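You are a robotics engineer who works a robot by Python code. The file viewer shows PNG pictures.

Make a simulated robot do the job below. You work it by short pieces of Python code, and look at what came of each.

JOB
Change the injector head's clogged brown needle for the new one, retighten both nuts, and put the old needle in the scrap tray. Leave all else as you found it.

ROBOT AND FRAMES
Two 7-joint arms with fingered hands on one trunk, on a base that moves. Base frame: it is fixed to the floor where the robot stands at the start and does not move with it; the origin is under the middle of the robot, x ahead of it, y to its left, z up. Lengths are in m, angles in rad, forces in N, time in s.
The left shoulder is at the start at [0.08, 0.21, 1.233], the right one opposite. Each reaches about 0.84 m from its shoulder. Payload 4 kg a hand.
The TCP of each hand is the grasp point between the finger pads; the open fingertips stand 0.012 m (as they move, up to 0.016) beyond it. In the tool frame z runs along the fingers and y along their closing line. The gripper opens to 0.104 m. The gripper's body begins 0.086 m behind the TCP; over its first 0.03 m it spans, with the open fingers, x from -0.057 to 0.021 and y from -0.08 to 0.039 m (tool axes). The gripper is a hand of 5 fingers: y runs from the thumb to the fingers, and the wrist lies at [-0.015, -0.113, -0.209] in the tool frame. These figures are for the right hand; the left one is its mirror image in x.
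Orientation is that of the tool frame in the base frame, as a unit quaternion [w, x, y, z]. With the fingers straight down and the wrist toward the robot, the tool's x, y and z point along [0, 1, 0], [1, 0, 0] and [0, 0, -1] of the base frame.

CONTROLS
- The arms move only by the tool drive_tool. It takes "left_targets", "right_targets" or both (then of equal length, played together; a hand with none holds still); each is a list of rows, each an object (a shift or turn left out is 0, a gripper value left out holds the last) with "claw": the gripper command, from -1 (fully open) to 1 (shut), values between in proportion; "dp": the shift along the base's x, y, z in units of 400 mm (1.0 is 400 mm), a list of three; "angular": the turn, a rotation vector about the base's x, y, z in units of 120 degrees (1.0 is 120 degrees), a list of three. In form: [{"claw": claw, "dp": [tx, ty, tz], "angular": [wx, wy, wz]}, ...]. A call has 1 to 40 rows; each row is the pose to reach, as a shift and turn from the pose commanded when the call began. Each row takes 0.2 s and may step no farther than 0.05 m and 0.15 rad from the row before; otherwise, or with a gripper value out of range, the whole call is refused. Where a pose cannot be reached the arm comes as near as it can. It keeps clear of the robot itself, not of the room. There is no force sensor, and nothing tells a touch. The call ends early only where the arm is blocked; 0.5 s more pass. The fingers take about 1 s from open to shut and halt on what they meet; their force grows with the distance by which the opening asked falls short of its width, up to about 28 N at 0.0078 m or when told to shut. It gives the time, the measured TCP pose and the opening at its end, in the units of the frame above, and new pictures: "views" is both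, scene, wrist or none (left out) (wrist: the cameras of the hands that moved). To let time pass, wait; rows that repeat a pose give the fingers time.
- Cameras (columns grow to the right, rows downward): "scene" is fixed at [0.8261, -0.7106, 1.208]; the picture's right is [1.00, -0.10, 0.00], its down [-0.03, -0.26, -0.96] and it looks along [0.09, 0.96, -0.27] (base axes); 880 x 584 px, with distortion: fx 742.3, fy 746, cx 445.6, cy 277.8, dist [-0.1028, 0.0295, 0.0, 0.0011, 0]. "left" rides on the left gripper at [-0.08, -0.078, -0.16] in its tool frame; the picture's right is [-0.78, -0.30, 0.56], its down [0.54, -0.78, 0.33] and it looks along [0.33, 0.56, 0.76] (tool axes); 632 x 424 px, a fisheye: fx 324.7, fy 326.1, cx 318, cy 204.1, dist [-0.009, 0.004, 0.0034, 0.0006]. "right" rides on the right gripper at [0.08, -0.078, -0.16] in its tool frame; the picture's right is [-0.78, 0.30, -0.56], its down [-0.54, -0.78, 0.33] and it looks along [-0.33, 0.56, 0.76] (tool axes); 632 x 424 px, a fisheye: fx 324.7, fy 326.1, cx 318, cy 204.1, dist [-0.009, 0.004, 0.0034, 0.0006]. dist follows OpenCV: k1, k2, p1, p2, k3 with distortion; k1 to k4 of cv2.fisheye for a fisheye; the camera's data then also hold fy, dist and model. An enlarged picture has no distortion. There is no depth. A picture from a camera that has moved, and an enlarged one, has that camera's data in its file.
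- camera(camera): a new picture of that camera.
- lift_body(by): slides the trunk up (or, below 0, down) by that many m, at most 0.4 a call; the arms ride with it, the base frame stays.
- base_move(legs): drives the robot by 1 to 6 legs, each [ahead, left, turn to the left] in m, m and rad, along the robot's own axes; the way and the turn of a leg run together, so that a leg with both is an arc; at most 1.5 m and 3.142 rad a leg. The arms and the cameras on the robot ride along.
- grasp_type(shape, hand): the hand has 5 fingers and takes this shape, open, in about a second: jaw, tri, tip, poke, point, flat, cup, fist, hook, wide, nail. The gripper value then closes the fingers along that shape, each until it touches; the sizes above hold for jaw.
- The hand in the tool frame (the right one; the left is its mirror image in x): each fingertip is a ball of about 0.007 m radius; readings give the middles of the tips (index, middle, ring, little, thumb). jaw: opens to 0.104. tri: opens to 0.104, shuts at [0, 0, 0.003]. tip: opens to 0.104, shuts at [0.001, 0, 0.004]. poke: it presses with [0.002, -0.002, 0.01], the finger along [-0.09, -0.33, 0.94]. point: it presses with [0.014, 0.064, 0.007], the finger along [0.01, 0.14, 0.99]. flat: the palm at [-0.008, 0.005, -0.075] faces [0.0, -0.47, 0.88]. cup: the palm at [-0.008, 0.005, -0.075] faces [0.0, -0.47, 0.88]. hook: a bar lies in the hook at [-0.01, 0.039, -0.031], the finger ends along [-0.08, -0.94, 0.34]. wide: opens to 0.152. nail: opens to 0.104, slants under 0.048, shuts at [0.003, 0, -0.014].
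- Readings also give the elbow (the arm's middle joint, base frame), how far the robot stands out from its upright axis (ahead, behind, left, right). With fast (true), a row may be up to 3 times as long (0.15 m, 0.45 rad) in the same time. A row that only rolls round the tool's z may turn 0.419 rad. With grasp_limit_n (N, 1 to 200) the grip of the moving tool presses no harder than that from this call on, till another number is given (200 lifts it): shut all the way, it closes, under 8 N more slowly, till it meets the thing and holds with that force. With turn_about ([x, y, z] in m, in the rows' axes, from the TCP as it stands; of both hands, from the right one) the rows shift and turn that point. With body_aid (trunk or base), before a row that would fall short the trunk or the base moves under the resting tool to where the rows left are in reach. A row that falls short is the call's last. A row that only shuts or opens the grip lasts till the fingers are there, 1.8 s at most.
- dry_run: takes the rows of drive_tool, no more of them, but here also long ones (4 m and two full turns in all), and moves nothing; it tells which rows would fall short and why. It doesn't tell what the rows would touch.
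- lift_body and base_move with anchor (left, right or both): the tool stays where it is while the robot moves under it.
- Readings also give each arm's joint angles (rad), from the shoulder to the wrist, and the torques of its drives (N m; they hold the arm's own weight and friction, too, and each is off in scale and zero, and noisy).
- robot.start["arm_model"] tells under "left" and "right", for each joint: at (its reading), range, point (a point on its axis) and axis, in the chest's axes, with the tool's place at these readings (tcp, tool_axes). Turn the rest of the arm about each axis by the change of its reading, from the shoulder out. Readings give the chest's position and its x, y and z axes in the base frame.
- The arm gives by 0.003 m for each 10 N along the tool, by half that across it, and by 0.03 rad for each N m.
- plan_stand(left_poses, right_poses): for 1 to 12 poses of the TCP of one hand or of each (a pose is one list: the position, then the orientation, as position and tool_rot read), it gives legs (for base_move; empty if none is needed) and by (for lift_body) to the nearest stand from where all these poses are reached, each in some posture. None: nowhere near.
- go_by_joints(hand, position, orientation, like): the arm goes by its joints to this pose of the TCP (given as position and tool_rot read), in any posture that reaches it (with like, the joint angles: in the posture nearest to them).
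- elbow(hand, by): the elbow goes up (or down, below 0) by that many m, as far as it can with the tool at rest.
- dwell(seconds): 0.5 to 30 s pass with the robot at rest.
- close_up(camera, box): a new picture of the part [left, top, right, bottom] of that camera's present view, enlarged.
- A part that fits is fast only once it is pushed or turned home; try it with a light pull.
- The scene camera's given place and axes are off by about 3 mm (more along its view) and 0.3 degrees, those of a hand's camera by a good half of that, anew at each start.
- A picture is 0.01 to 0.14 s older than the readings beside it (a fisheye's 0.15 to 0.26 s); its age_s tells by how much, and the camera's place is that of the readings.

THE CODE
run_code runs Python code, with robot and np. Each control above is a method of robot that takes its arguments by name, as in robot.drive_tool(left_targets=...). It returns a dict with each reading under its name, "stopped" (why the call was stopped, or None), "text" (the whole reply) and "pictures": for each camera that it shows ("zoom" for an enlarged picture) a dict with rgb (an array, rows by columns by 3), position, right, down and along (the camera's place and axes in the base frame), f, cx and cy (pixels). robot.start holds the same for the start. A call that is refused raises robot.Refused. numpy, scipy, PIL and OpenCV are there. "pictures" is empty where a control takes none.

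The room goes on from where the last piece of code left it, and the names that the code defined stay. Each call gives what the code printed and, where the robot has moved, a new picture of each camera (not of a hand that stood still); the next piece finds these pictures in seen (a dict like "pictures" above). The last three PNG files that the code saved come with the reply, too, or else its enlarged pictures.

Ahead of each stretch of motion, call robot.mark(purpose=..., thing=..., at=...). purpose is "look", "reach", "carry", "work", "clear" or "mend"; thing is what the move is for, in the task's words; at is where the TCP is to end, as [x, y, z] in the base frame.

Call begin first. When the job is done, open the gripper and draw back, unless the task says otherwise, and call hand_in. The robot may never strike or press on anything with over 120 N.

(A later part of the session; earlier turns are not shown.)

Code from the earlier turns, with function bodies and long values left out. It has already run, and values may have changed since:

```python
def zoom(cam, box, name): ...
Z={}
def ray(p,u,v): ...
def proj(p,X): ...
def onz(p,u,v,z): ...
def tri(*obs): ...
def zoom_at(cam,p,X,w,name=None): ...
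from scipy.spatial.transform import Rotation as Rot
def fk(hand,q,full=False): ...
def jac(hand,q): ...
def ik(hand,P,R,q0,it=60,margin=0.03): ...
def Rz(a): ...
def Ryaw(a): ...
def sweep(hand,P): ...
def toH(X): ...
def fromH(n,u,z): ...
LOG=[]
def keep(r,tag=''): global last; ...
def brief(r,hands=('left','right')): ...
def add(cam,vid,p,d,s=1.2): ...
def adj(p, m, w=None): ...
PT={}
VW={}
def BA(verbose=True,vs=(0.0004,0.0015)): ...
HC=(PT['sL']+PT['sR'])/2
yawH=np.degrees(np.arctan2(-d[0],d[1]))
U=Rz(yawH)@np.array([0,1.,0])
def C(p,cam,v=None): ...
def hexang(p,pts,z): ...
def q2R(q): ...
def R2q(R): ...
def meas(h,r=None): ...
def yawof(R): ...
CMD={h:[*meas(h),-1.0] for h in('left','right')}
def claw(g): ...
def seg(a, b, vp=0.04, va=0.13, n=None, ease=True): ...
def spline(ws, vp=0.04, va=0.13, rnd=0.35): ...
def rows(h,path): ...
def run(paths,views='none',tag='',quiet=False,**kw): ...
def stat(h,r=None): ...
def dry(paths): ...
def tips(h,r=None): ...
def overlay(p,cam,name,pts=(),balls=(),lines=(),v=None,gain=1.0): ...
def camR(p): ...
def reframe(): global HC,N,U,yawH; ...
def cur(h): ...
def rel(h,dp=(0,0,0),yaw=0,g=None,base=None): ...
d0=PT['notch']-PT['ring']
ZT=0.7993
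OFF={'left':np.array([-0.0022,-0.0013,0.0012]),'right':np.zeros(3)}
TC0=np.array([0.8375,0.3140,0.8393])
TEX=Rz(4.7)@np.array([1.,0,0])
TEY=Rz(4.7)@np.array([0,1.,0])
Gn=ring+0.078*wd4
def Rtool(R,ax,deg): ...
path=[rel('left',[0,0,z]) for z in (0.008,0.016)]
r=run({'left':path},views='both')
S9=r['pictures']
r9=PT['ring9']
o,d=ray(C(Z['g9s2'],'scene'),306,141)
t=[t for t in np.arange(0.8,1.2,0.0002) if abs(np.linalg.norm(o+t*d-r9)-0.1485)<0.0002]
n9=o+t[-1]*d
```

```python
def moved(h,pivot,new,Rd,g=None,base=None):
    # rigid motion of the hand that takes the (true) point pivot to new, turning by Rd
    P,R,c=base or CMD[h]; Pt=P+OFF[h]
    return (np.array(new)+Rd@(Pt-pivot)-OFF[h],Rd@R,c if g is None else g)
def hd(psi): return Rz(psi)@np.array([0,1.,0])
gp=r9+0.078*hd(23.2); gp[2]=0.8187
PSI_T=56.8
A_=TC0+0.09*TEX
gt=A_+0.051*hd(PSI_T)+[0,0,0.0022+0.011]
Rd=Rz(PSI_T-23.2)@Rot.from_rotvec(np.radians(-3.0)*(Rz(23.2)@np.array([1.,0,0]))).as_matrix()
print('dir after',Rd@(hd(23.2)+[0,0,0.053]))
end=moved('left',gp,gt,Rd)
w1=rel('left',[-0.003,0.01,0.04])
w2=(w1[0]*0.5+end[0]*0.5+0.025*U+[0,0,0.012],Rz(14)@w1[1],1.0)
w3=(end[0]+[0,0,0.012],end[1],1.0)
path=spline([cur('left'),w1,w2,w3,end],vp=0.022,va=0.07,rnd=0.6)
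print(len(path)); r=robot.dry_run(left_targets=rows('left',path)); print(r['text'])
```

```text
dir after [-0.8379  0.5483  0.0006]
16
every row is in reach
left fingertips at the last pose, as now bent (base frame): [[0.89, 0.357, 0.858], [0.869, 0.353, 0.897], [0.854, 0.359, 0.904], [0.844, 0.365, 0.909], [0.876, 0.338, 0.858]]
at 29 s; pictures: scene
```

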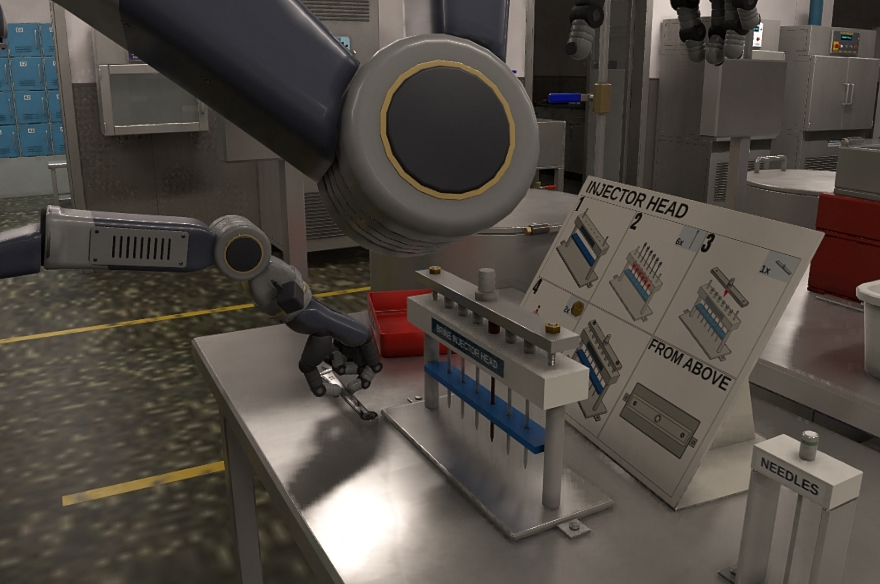

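```python
robot.mark(purpose='carry',thing='wrench',at=[float(x) for x in end[0]-[0,0,0.011]])
r=run({'left':path},views='both')
print(r['left_fingertips'],r['left_joint angles'])
S10=r['pictures']
Z['t1s']=zoom_at('scene',S10['scene'],gt+[-0.02,0,0.005],110)
Z['t1l']=zoom_at('left',S10['left'],gt-0.02*hd(PSI_T),250)
rim=[[TC0+0.22*TEY,TC0,TC0+0.122*TEX]]
overlay(Z['t1s'],'scene','a.png',gain=1.5,lines=rim)
overlay(Z['t1l'],'left','b.png',gain=1.8,lines=rim)
```

```text
t32.3 left H [0.0707 0.3346 0.8436] yawH 34.9 err mm [-3.1 -0.6  1.1] deg [ 0.17  0.15 -0.1 ] gap 0.0058
[[-0.0037, 0.009, -0.0128], [0.0088, -0.0029, -0.0565], [0.025, -0.0046, -0.0646], [0.0372, -0.0065, -0.0692], [-0.0028, -0.0136, -0.0157]] [0.11, 0.457, 0.157, 1.009, -0.337, -0.827, 0.515]
at 32 s; pictures: scene, left, a.png, b.png
```

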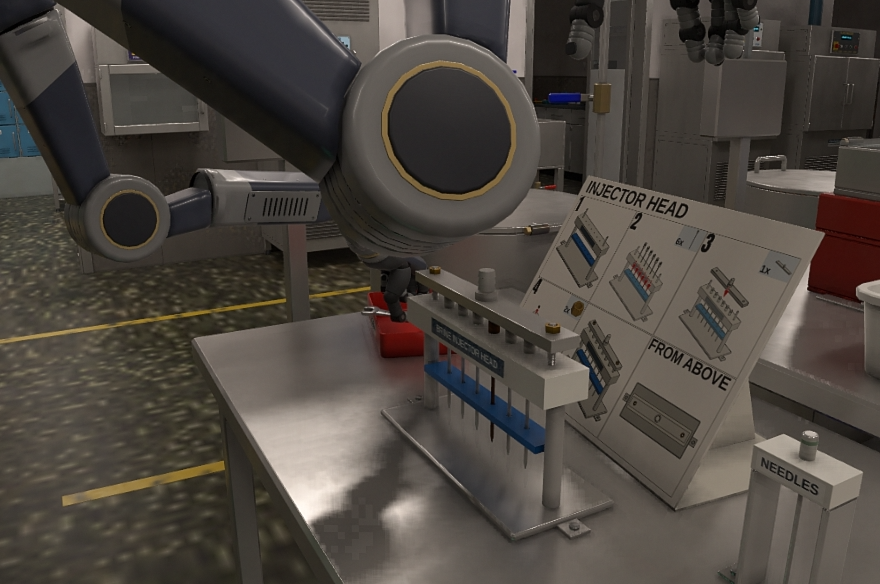

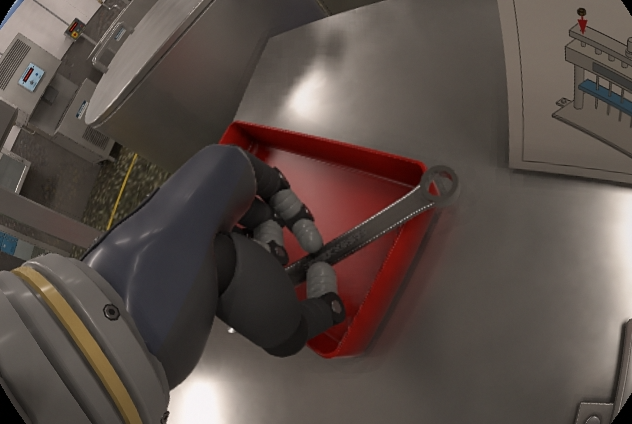

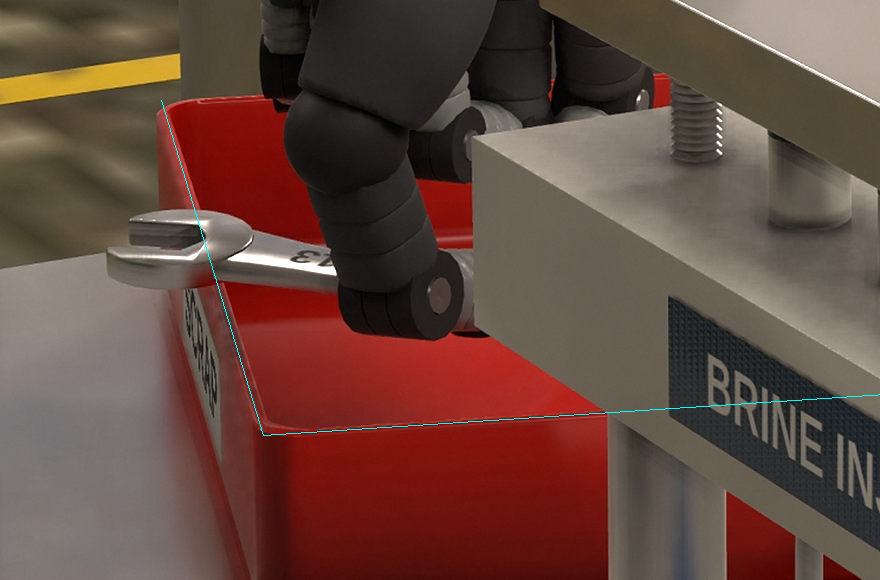

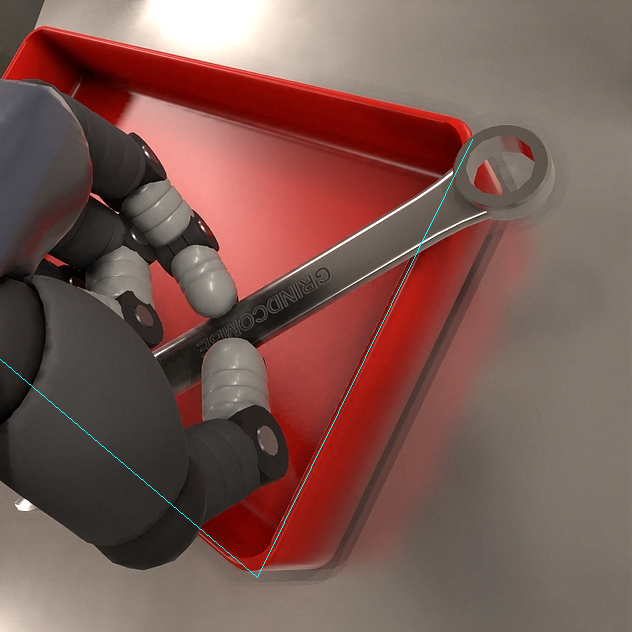

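```python
a=rel('left',[0,0,-0.0115])
TRAY_NAIL=a
path=seg(cur('left'),a,n=3)+[a,(a[0],a[1],claw(0.025))]
r=run({'left':path})
gq=A_+(0.102-0.027)*hd(PSI_T); gq[2]=0.875
b=(gq-OFF['left'],Ryaw(PSI_T),claw(0.025))
path=[rel('left',[0,0,0.008])]+seg(rel('left',[0,0,0.008]),b,n=3)
r=run({'left':path})
r=keep(robot.grasp_type(shape='tri',hand='left')); CMD['left'][2]=-1.0
robot.mark(purpose='reach',thing='wrench',at=[float(gq[0]),float(gq[1]),0.843])
b=rel('left',[0,0,-0.008],g=claw(0.028))
r=run({'left':seg(cur('left'),b,n=4)},views='both')
print(r['left_fingertips'])
S11=r['pictures']
Z['t2s']=zoom_at('scene',S11['scene'],gt+[-0.02,0,0.0],110)
Z['t2l']=zoom_at('left',S11['left'],gt-0.02*hd(PSI_T)-[0,0,0.01],220)
overlay(Z['t2s'],'scene','a.png',gain=1.5,lines=rim)
overlay(Z['t2l'],'left','b.png',gain=1.5,lines=rim)
```

```text
t34.6 left H [0.0709 0.335  0.8324] yawH 34.8 err mm [-3.1 -0.2  1.4] deg [ 0.29  0.12 -0.2 ] gap 0.0259
t35.9 left H [0.058  0.3516 0.8749] yawH 34.5 err mm [-2.7 -1.1  1.1] deg [-0.03 -0.11  0.21] gap 0.0259
t38.1 left H [0.0592 0.3511 0.8673] yawH 34.4 err mm [-1.4 -1.1  1.5] deg [-0.03 -0.11  0.07] gap 0.0336
[[-0.0089, 0.0231, 0.0043], [0.0088, 0.0231, 0.0041], [0.0248, -0.007, -0.0549], [0.0356, -0.0075, -0.062], [-0.0006, -0.0248, 0.0028]]
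at 38 s; pictures: scene, left, a.png, b.png
```

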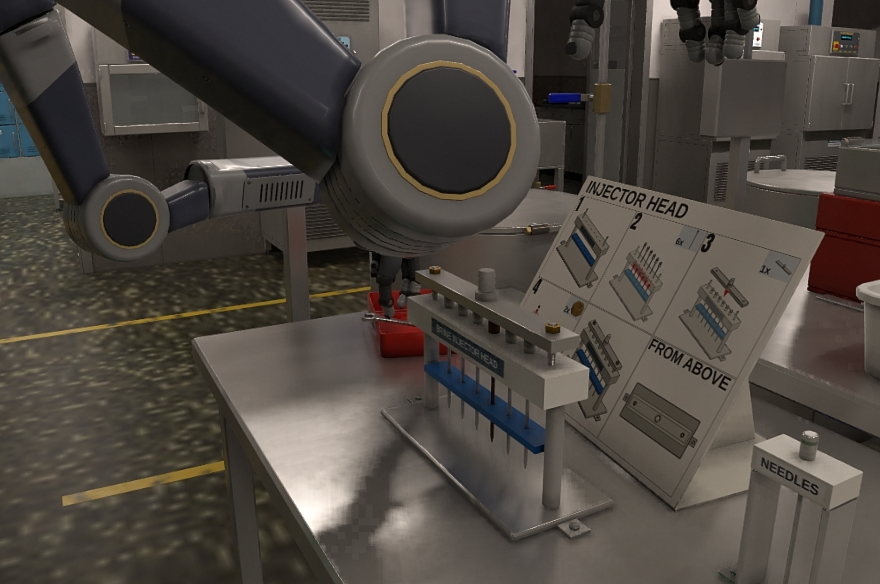

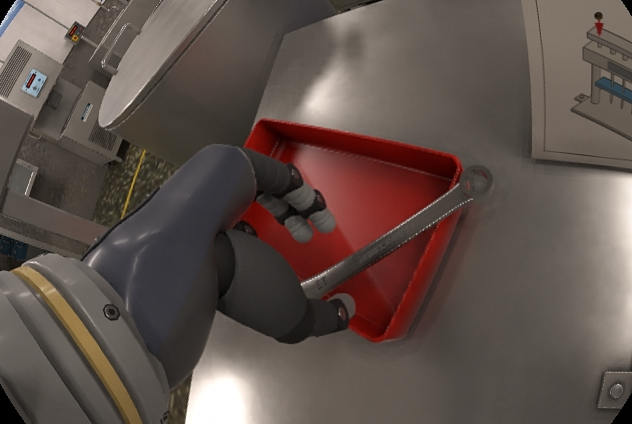

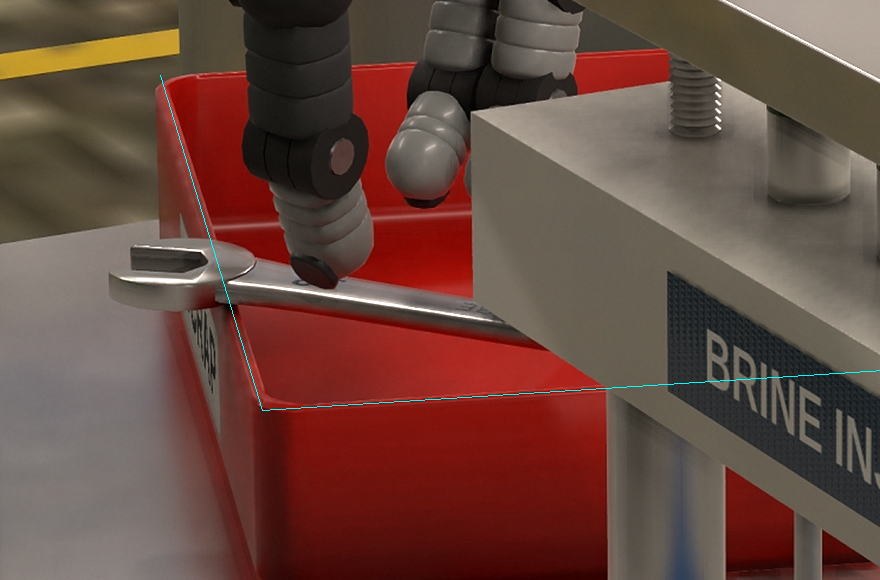

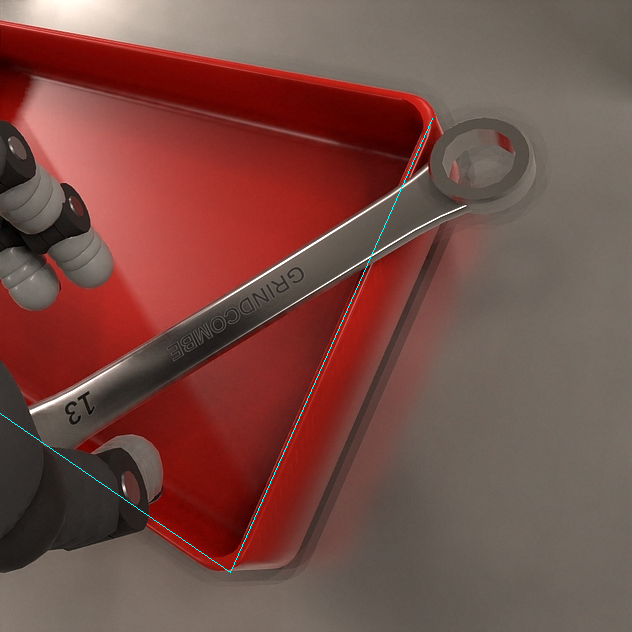

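```python
pl=C(Z['t2l'],'left'); ps=C(Z['t2s'],'scene')
rg=onz(pl,480,159,0.846); m1=(onz(pl,160,330,0.8425)+onz(pl,182,375,0.8415))/2
d=m1-rg; psi=np.degrees(np.arctan2(-d[0],d[1])); print(rg,m1,psi,np.linalg.norm(d[:2]))
print('notch scene',onz(ps,208,257,0.845), rg+0.1485*hd(PSI_T+1.4))
Pm,Rm=meas('left'); camP=pl['position']+camR(pl)@np.zeros(3)
Pt=np.array(Z['t2l']['position'])-Rm@np.array([-0.0795,-0.078,-0.1605]); print('TCP by camera',Pt,'read',Pm,'cmd+off',CMD['left'][0]+OFF['left'])
lat=Rz(psi)@np.array([1.,0,0])
print('lateral off',(rg-Pt)@lat,'s',(Pt-rg)@hd(psi))
```

```text
[0.9503 0.3072 0.846 ] [0.8748 0.3551 0.842 ] 57.63209892911552 0.08936171264594922
notch scene [0.8285 0.3876 0.845 ] [0.8241 0.3855 0.846 ]
TCP by camera [0.8645 0.3604 0.8672] read [0.8652 0.3626 0.8673] cmd+off [0.8644 0.3624 0.867 ]
lateral off 0.0010453108172996286 s 0.10091197019356318
at 38 s; pictures: none, as the robot has not moved
```

```python
a=rel('left',0.002*lat+[0,0,0.8448-0.8672],yaw=psi-PSI_T,g=claw(0.024))
path=seg(cur('left'),a,n=4)+[(a[0],a[1],1.0)]*2
r=run({'left':path},views='both',grasp_limit_n=200)
TRAY_TRI=cur('left')
print(r['left_fingertips'],r['left_joint torques'])
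S12=r['pictures']
Z['t3s']=zoom_at('scene',S12['scene'],gt+[-0.025,0.01,-0.005],80)
Z['t3l']=zoom_at('left',S12['left'],gt-0.02*hd(PSI_T)-[0,0,0.01],220)
overlay(Z['t3s'],'scene','a.png',gain=1.5,lines=rim)
overlay(Z['t3l'],'left','b.png',gain=1.5,lines=rim)
```

```text
t41.0 left H [0.0596 0.352  0.8452] yawH 35.0 err mm [-2.5 -1.8  1.8] deg [-0.03 -0.11 -0.15] gap 0.0085
[[-0.0077, 0.0102, 0.0035], [0.0139, 0.0101, 0.0031], [0.0243, -0.007, -0.0608], [0.0358, -0.0077, -0.0664], [0.0, -0.0129, 0.0028]] [-0.24, 10.04, -0.02, 5.61, -0.34, 0.88, -0.07]
at 41 s; pictures: scene, left, a.png, b.png
```

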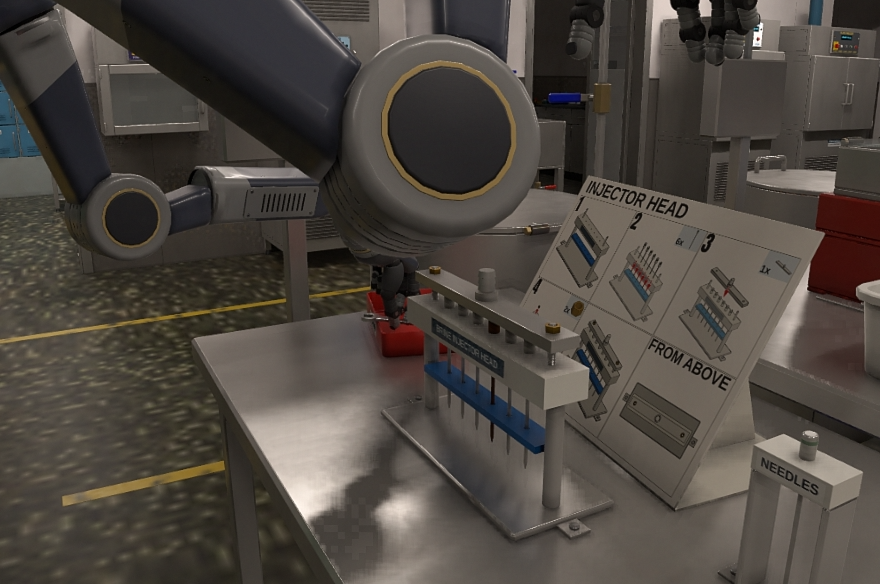

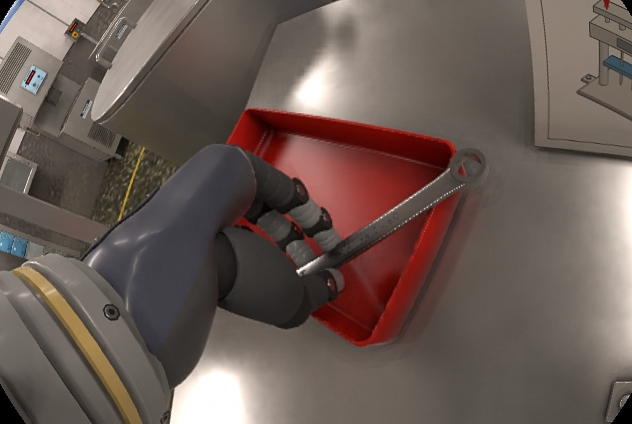

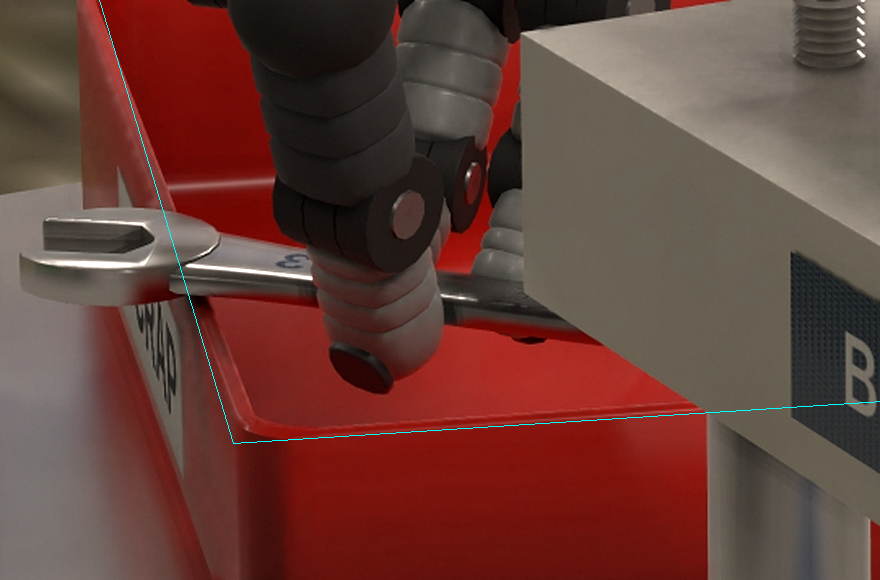

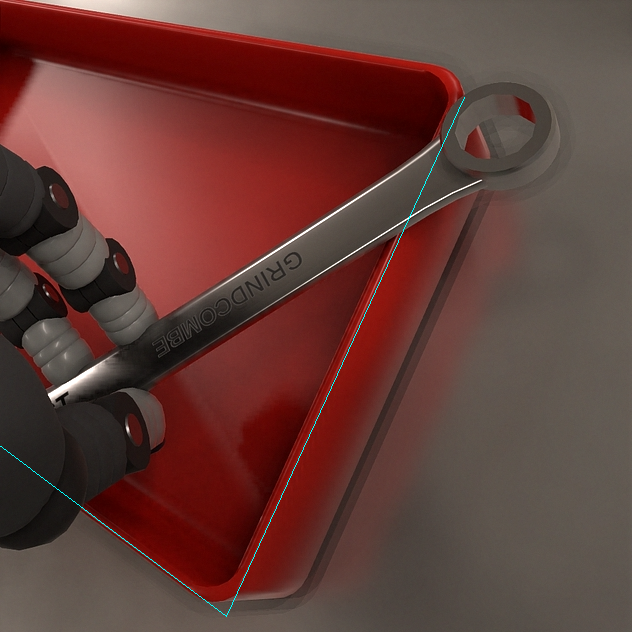

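```python
MOUNT={'left':np.array([-0.0797,-0.078,-0.1605]),'right':np.array([0.0793,-0.078,-0.1605])}
pl=C(Z['t3l'],'left')
rg=onz(pl,497,128,0.846); m1=(onz(pl,200,302,0.8425)+onz(pl,222,343,0.8415))/2
d=m1-rg; psi=np.degrees(np.arctan2(-d[0],d[1])); print(rg,psi)
Pc,Rc,_=CMD['left']; Pt=np.array(Z['t3l']['position'])-Rc@MOUNT['left']
RING_T=Rc.T@(rg-Pt); DPSI=psi-yawof(Rc); print('ring top in tool',RING_T,'dpsi',DPSI)
def ringpose(stud,ztop,phi,g=1.0):
    R=Ryaw(yawH+phi-DPSI); X=np.array([stud[0],stud[1],ztop])
    return (X-R@RING_T-OFF['left'],R,g)
end=ringpose(PT['sL'],1.004,0)
w1=rel('left',[0,0,0.05])
w2=(fromH(0.03,0.27,1.0),Ryaw(yawH+15),1.0)
w3=(end[0]+[0,0,0.018],end[1],1.0)
path=spline([cur('left'),w1,w2,w3,end],vp=0.035,va=0.1,rnd=0.5)
for p in path: print(toH(p[0]+OFF['left']+p[1]@RING_T),toH(p[0]+OFF['left']))
r=robot.dry_run(left_targets=rows('left',path)); print(r['text'])
```

```text
[0.9518 0.3121 0.846 ] 59.127296383478324
ring top in tool [-0.1004  0.0022 -0.0017] dpsi 1.4951974543628026
[0.1197 0.2715 0.8527] [0.0601 0.3524 0.851 ]
[0.1192 0.2706 0.874 ] [0.0598 0.3517 0.8723]
[0.1136 0.2613 0.9018] [0.0569 0.3442 0.9001]
[0.1018 0.2421 0.9269] [0.0507 0.3286 0.9252]
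[0.0867 0.2185 0.9523] [0.043  0.3089 0.9506]
[0.0721 0.1967 0.9763] [0.0356 0.2903 0.9746]
[0.0567 0.1759 0.9961] [0.028  0.2721 0.9944]
[0.0394 0.1553 1.0084] [0.0195 0.2538 1.0067]
[0.0222 0.1371 1.0144] [0.0112 0.2369 1.0127]
[0.0076 0.1225 1.015 ] [0.0042 0.2229 1.0133]
[0.0005 0.1155 1.0091] [0.0007 0.2159 1.0074]
[0.    0.115 1.004] [0.0005 0.2154 1.0023]
every row is in reach
left fingertips at the last pose, as now bent (base frame): [[0.875, 0.211, 0.998], [0.865, 0.231, 0.999], [0.846, 0.235, 1.064], [0.842, 0.246, 1.07], [0.85, 0.21, 0.999]]
at 41 s; pictures: scene
```

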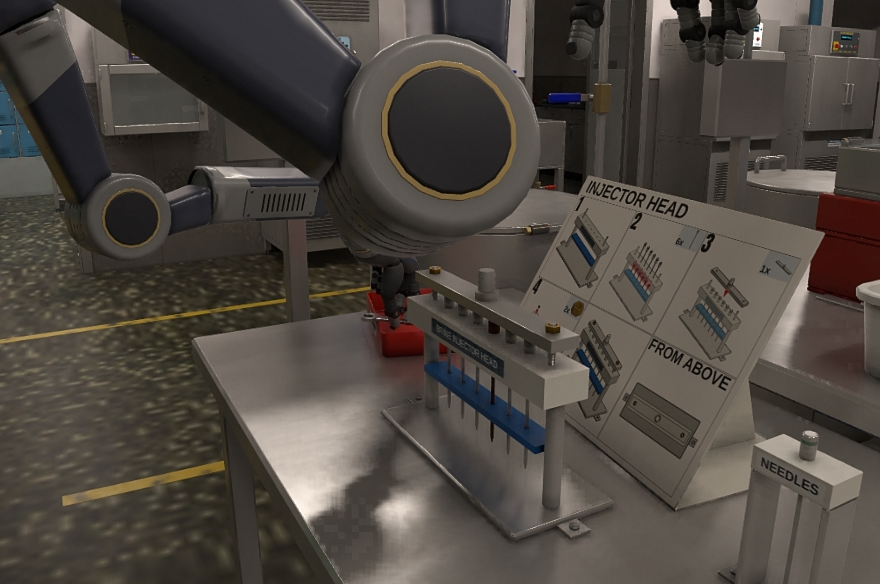

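```python
robot.mark(purpose='carry',thing='wrench onto the left nut',at=[float(x) for x in end[0]-[0,0,0.014]])
r=run({'left':path},views='both')
print(r['left_fingertips'],r['left_joint torques'],r['left_joint angles'])
S13=r['pictures']
S13['right']=robot.camera(camera='right')['pictures']['right']
Z['h1s']=zoom_at('scene',S13['scene'],PT['sL']+[0,0,0.004],60,'a.png')
Z['h1l']=zoom_at('left',S13['left'],PT['sL']+[0,0,0.004],90,'b.png')
Z['h1r']=zoom_at('right',S13['right'],PT['sL']+[0,0,0.004],50,'c.png')
```

```text
t44.0 left H [0.0005 0.2155 1.0034] yawH -1.6 err mm [-2.2 -1.2  2.3] deg [ 0.13  0.19 -0.06] gap 0.0011
[[-0.0013, 0.0084, 0.004], [0.0104, -0.0027, -0.0013], [0.0249, -0.0074, -0.06], [0.0361, -0.0081, -0.0661], [-0.0013, 0.0015, -0.001]] [-1.08, 8.41, 0.22, 4.51, 0.05, 0.95, -0.02] [0.042, 0.347, 0.051, 1.726, 0.044, -1.428, -0.098]
at 44 s; pictures: scene, left, a.png, b.png, c.png
```

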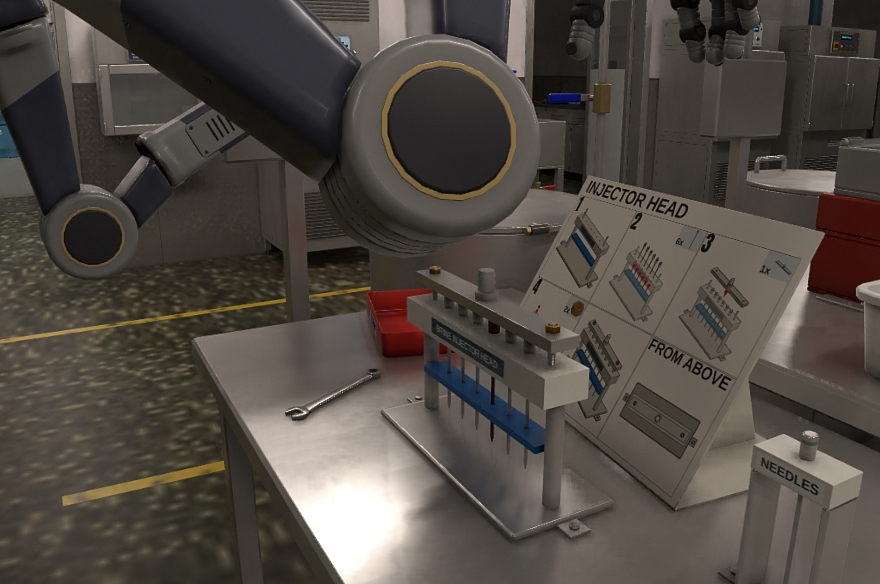

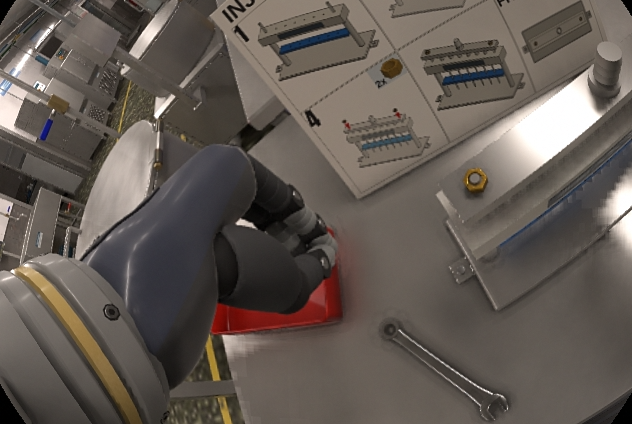

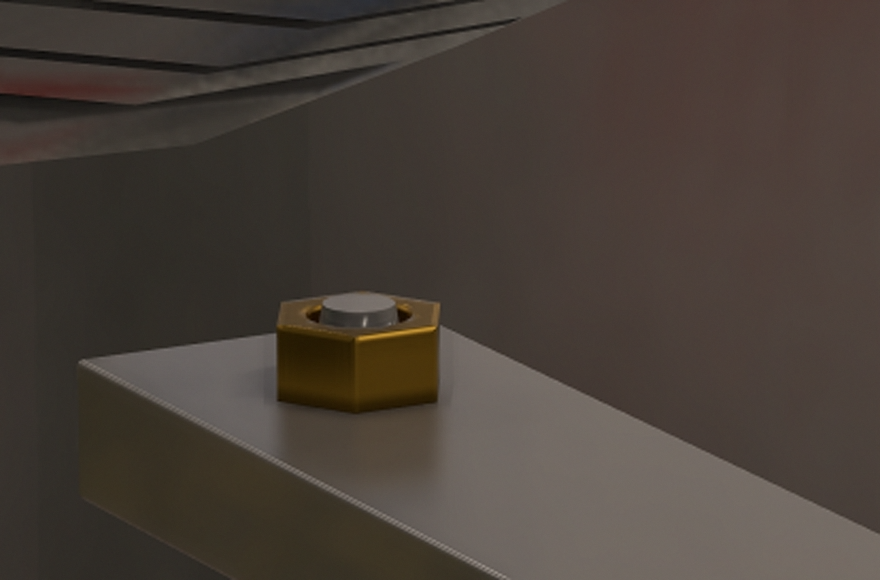

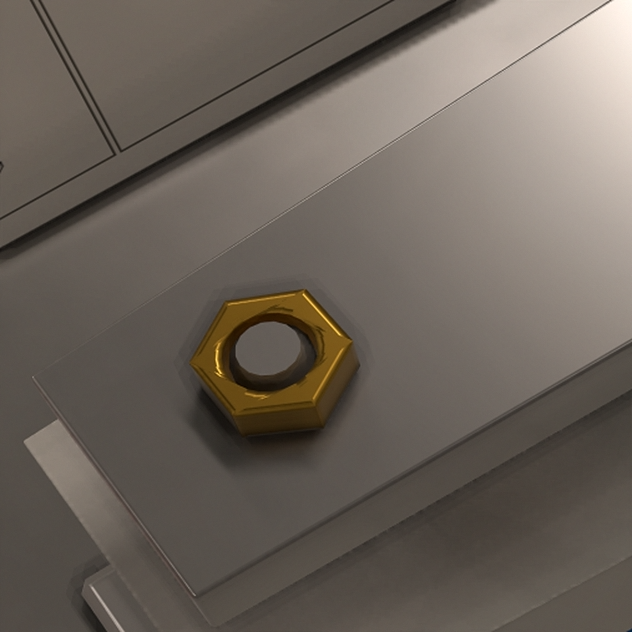

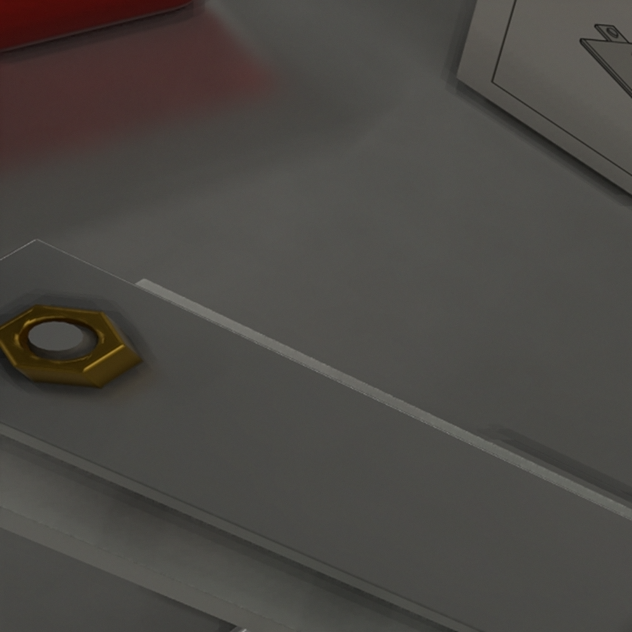

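```python
def plane_from(p,uv1,uv2):
    o,d1=ray(p,*uv1); _,d2=ray(p,*uv2); n=np.cross(d1,d2); return o,n/np.linalg.norm(n)
def hit(p,uv,o,n):
    a,d=ray(p,*uv); return a+d*((o-a)@n)/(d@n)
for nm,ks,kl,uvn,uvr,uvh,disc in [('rest','t2s','t2l',(208,257),(480,159),(170,350),((342,156),(131,486))),('grip','t3s','t3l',(153,232),(497,128),(210,320),((407,215),(136,429)))]:
    ps=C(Z[ks],'scene'); pl=C(Z[kl],'left')
    o,n=plane_from(pl,uvr,uvh); X=hit(ps,uvn,o,n)
    print(nm,'notch',X,'thumb disc',tri((ps,*disc[0]),(pl,*disc[1])))
ps=C(Z['t3s'],'scene'); print('thumb ball by scene at y of reading',tips('left',[l for l in LOG if abs(l[1]['time']-41.0)<0.06][0][1])[4], proj(ps,tips('left',[l for l in LOG if abs(l[1]['time']-41.0)<0.06][0][1])[4]))
add('left','l13',Z['h1l'],dict(sL=(267,347),barFL=(197,594),barBL=(32,378),blkBL=(24,440)),1.5)
Z['w13s']=zoom('scene',[275,355,395,435],'a.png')
Z['w13l']=zoom('left',[372,285,511,424],'b.png')
Z['tr13']=zoom('left',[205,215,355,365],'c.png')
```

```text
rest notch [0.8285 0.3818 0.8469] thumb disc (array([0.852 , 0.3239, 0.8849]), [0.0015, 0.0015])
grip notch [0.8277 0.3827 0.8467] thumb disc (array([0.862 , 0.3415, 0.8614]), [0.0002, 0.0002])
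thumb ball by scene at y of reading [0.8583 0.3527 0.8424] [378.6764 321.8795]
at 44 s; pictures: a.png, b.png, c.png
```

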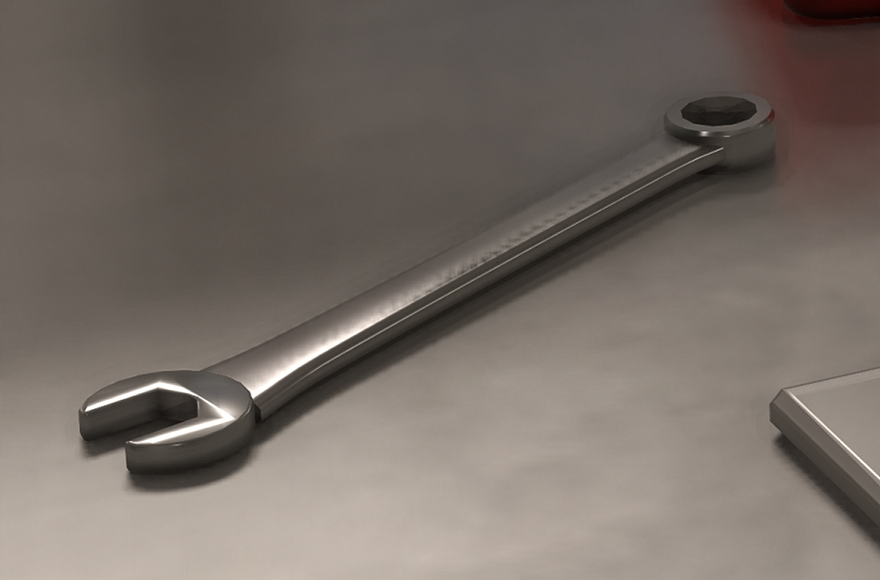

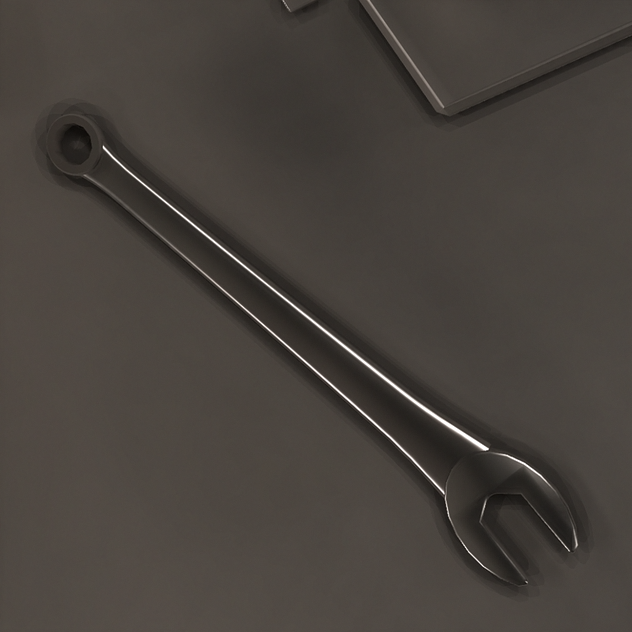

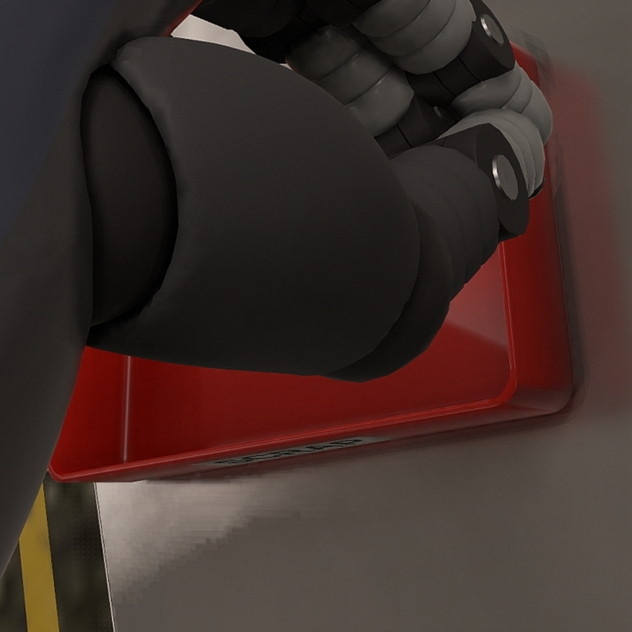

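```python
add('left','l13',Z['w13l'],dict(ring13=(72,144),plFL=(443,108)),1.5)
add('scene','s',Z['w13s'],dict(ring13=(719,111),plFL=(783,390)),2)
BA(False,vs=(0.001,0.0015)); reframe()
print(HC,yawH,PT['ring13'],PT['sL'],PT['sR'],VW['l13']*1000)
pl=C(Z['w13l'],'left','l13'); ps=C(Z['w13s'],'scene')
rg=PT['ring13']
m=(onz(pl,428,411,0.8035)+onz(pl,394,438,0.8035))/2; d=m-rg; PSI13=np.degrees(np.arctan2(-d[0],d[1])); print(m,PSI13,toH(rg),toH(m))
pl=C(Z['tr13'],'left','l13')
for z in (0.8393,0.841): print([onz(pl,u,v,z) for u,v in [(100,473),(480,405),(512,370),(500,250)]])
Z['tr13s']=zoom('scene',[355,275,465,365],'a.png')
```

```text
[0.9449 0.0158 0.    ] 22.515088669898336 [0.8251 0.253  0.8086] [0.9008 0.122  0.9885] [ 0.9889 -0.0904  0.988 ] [ 1.2106 -0.3019 -0.1099  0.0863  0.6402 -0.0821]
[0.7481 0.1576 0.8035] 141.0752741219918 [-0.0198  0.2649  0.8086] [-0.1274  0.2064  0.8035]
[array([0.8198, 0.5023, 0.8393]), array([0.8389, 0.3301, 0.8393]), array([0.8487, 0.3183, 0.8393]), array([0.8853, 0.3223, 0.8393])]
[array([0.8198, 0.5003, 0.841 ]), array([0.8388, 0.329 , 0.841 ]), array([0.8485, 0.3172, 0.841 ]), array([0.885 , 0.3212, 0.841 ])]
at 44 s; pictures: a.png
```

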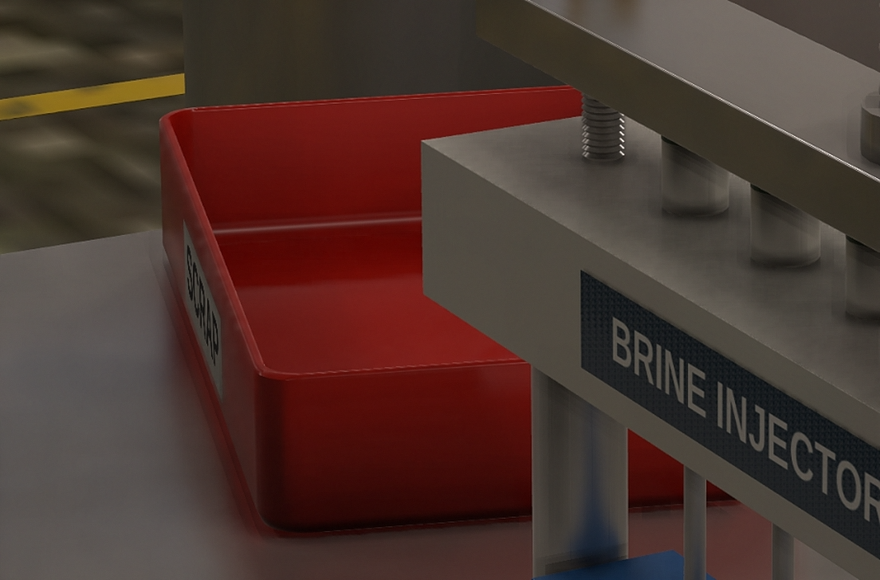

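```python
TC0=np.array([0.8403,0.3168,0.840]); TEX=Rz(6.2)@np.array([1.,0,0]); TEY=Rz(6.2)@np.array([0,1.,0])
ring=PT['ring13']*[1,1,0]+[0,0,ZT]
Gn=ring+0.0775*hd(PSI13); YH=PSI13-180
robot.mark(purpose='mend',thing='wrench',at=[float(x) for x in Gn-[0,0,0.005]])
r=keep(robot.grasp_type(shape='nail',hand='left')); CMD['left'][2]=-1.0
Rn=Rtool(Ryaw(YH),'x',-1.5)
P=Gn+Rn@np.array([0.003,0.0012,0])-OFF['left']; P[2]=0.7928
hov=(P+[0,0,0.016],Rn,claw(0.024))
w1=(fromH(-0.07,0.24,0.90),Ryaw(YH+15),claw(0.04))
path=spline([cur('left'),w1,(P+[0,0,0.05],Rn,claw(0.026)),hov],vp=0.04,va=0.12)
print(len(path))
r=run({'left':path},views='both',grasp_limit_n=5)
print(r['left_fingertips'],r['left_joint angles'],r['left_elbow']); T=tips('left'); print(T[[0,4]])
S14=r['pictures']
Z['g14s']=zoom_at('scene',S14['scene'],Gn+[0,0,0.015],110)
Z['g14l']=zoom_at('left',S14['left'],Gn+[0,0,0.012],120)
wl=[[ring+[0,0,0.006]+s*hd(PSI13) for s in (0,0.16)]]
overlay(Z['g14s'],'scene','a.png',gain=1.5,lines=wl,balls=[(T[0],0.007),(T[4],0.007)])
overlay(Z['g14l'],'left','b.png',gain=1.8,lines=wl,balls=[(T[0],0.007),(T[4],0.007)])
```

```text
12
t48.4 left H [-0.0838  0.2289  0.809 ] yawH -61.4 err mm [-1.7 -0.4  0.2] deg [-0.25  0.21 -0.  ] gap 0.026
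[[-0.002, 0.0187, -0.0141], [0.0102, -0.0043, -0.0472], [0.0249, -0.0072, -0.0564], [0.035, -0.0077, -0.0617], [-0.0018, -0.0225, -0.0149]] [0.318, 0.222, 0.108, 1.192, 0.658, -1.389, -1.592] [0.4875, 0.0649, 1.0439]
[[0.7929 0.1822 0.8236]
 [0.7609 0.2082 0.8233]]
at 48 s; pictures: scene, left, a.png, b.png
```

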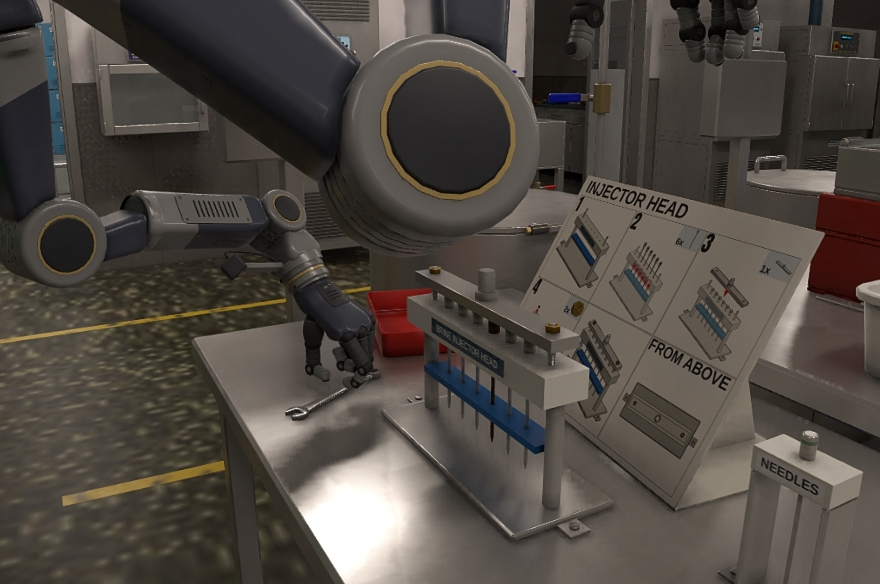

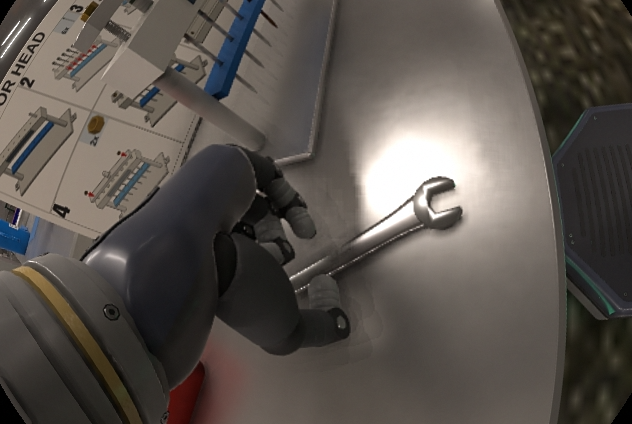

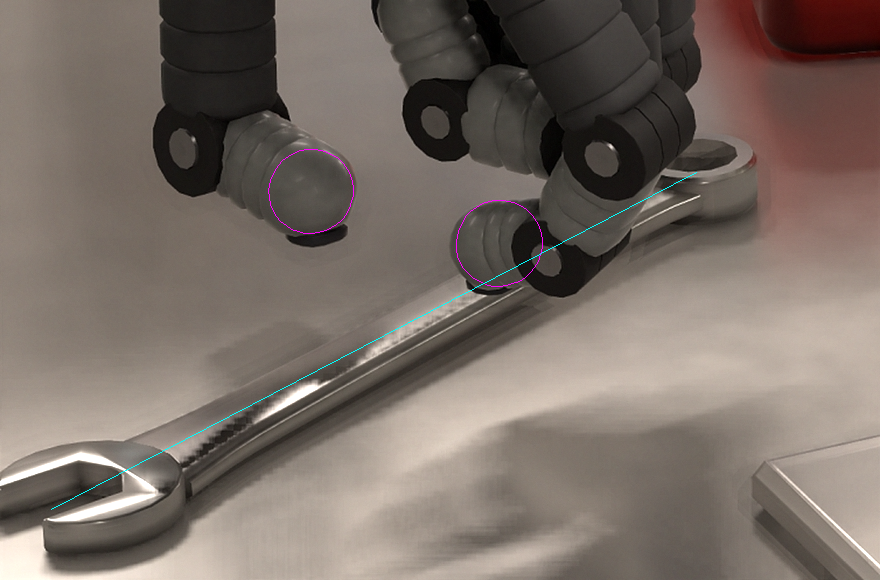

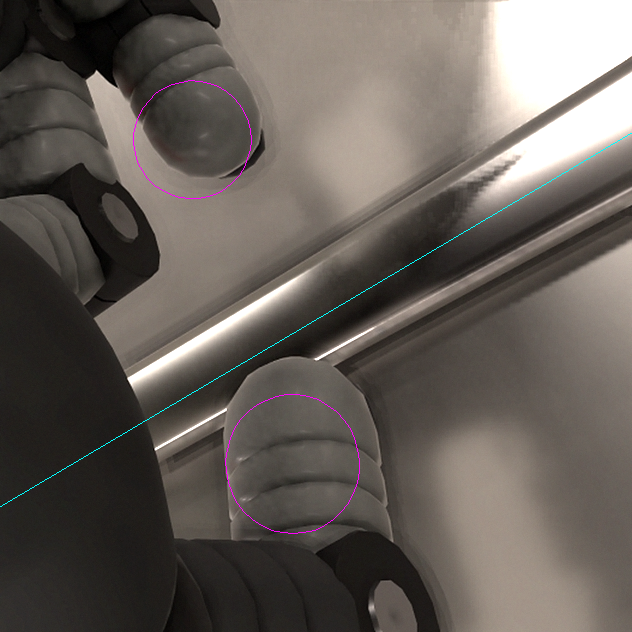

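```python
latH=Rz(YH)@np.array([1.,0,0])
a=rel('left',0.0008*latH+0.001*hd(PSI13)+[0,0,-0.016])
path=[rel('left',0.0008*latH+0.001*hd(PSI13)+[0,0,-0.011]),a,a,(a[0],a[1],1.0)]
r=run({'left':path},grasp_limit_n=5)
print(r['left_fingertips'])
path=[rel('left',[0,0,z]) for z in (0.008,0.016)]
r=run({'left':path},views='both')
print(r['left_fingertips'])
S15=r['pictures']
Z['g15s']=zoom_at('scene',S15['scene'],Gn+[-0.005,0,0.018],130)
Z['g15l']=zoom_at('left',S15['left'],Gn+[0,0,0.02]+0.035*hd(PSI13),200)
overlay(Z['g15s'],'scene','a.png',gain=1.5)
overlay(Z['g15l'],'left','b.png',gain=1.5)
```

```text
t50.6 left H [-0.0848  0.2283  0.7956] yawH -61.4 err mm [-2.3 -0.1  2.8] deg [-0.25  0.21 -0.  ] gap 0.0081
[[-0.004, 0.0102, -0.013], [0.0086, -0.0044, -0.0522], [0.025, -0.0071, -0.0597], [0.0356, -0.0082, -0.0646], [-0.0032, -0.0144, -0.0148]]
t51.5 left H [-0.0841  0.2264  0.8107] yawH -61.3 err mm [-0.9 -1.6  1.9] deg [-0.1   0.16  0.11] gap 0.007
[[-0.004, 0.0102, -0.013], [0.0072, -0.0035, -0.0571], [0.025, -0.0059, -0.063], [0.0376, -0.0065, -0.0688], [-0.0032, -0.0144, -0.0148]]
at 52 s; pictures: scene, left, a.png, b.png
```

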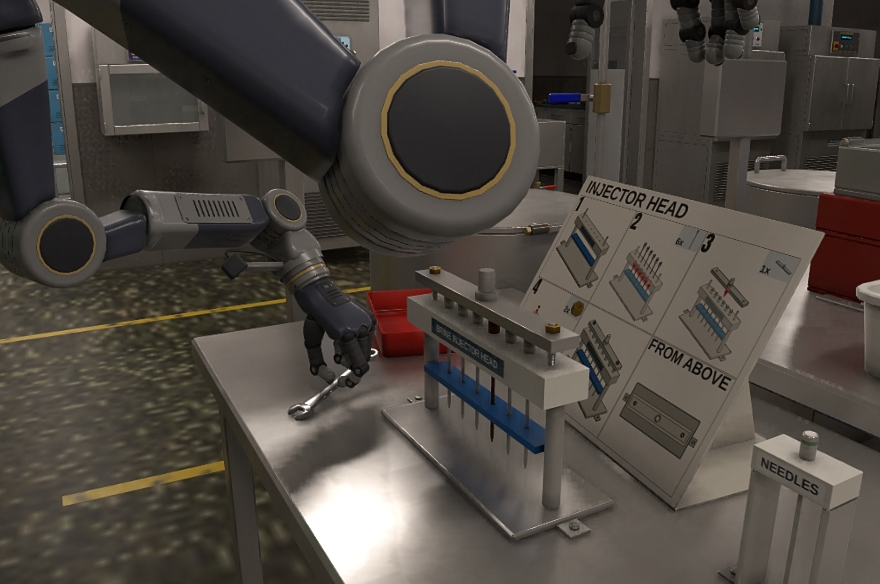

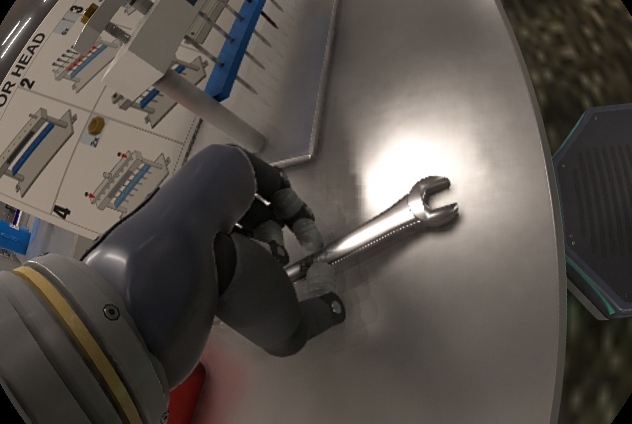

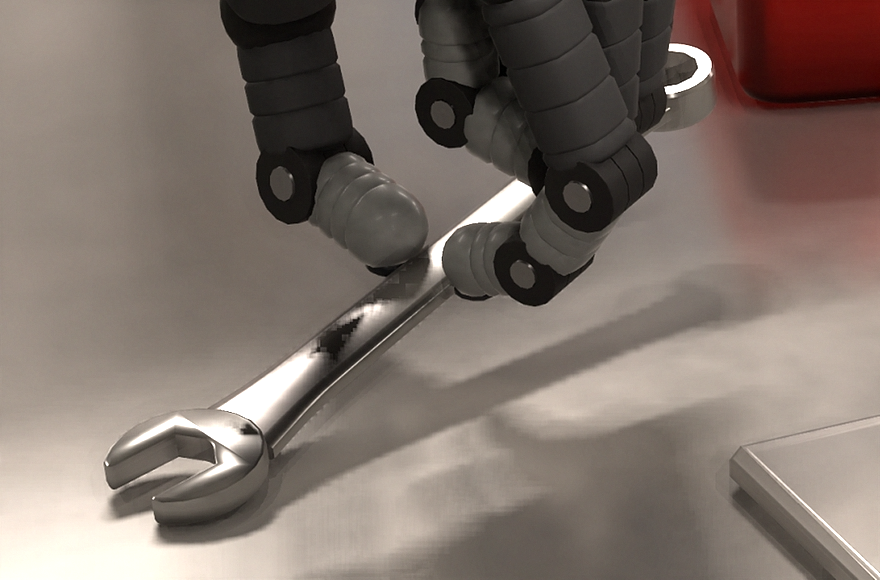

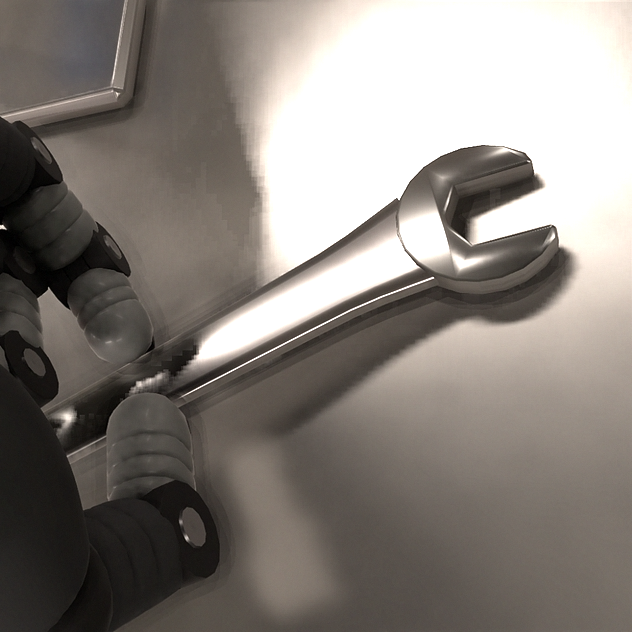

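```python
add('left','l15',Z['g15l'],dict(plFL=(120,92),td15=(193,527),id15=(113,248),nt15=(452,187),nu15=(471,245),i15=(114,327),t15=(150,435)),1.5)
add('scene','s',Z['g15s'],dict(td15=(282,184),id15=(522,275),nt15=(213,441),nu15=(178,418),i15=(478,260),t15=(388,226)),2)
BA(False,vs=(0.0012,0.0015)); reframe()
for k in ['td15','id15','nt15','nu15','i15','t15']: print(k,PT[k])
nm=(PT['nt15']+PT['nu15'])/2
mid=(PT['i15']+PT['t15'])/2
o,d=ray(C(Z['g15s'],'scene'),678,67)
t=[t for t in np.arange(0.9,1.2,0.0002) if abs(np.linalg.norm(o+t*d-nm)-0.1485)<0.0002]
rg=o+t[-1]*d; print(rg,nm,mid)
ax=(nm+[0,0,0.0015]-rg); ax/=np.linalg.norm(ax); print('pitch',np.degrees(np.arcsin(ax[2])),'s',(mid-rg)@ax, 'psi',np.degrees(np.arctan2(-ax[0],ax[1])))
```

```text
td15 [0.7459 0.2095 0.8316]
id15 [0.7937 0.1706 0.8267]
nt15 [0.7374 0.1349 0.8117]
nu15 [0.7298 0.1446 0.8119]
i15 [0.7854 0.1852 0.8246]
t15 [0.7665 0.2007 0.8251]
[0.8242 0.2552 0.8354] [0.7336 0.1397 0.8118] [0.7759 0.1929 0.8248]
pitch -8.570486929009755 s 0.07950644561793252 psi 141.87789052970615
at 52 s; pictures: none, as the robot has not moved
```

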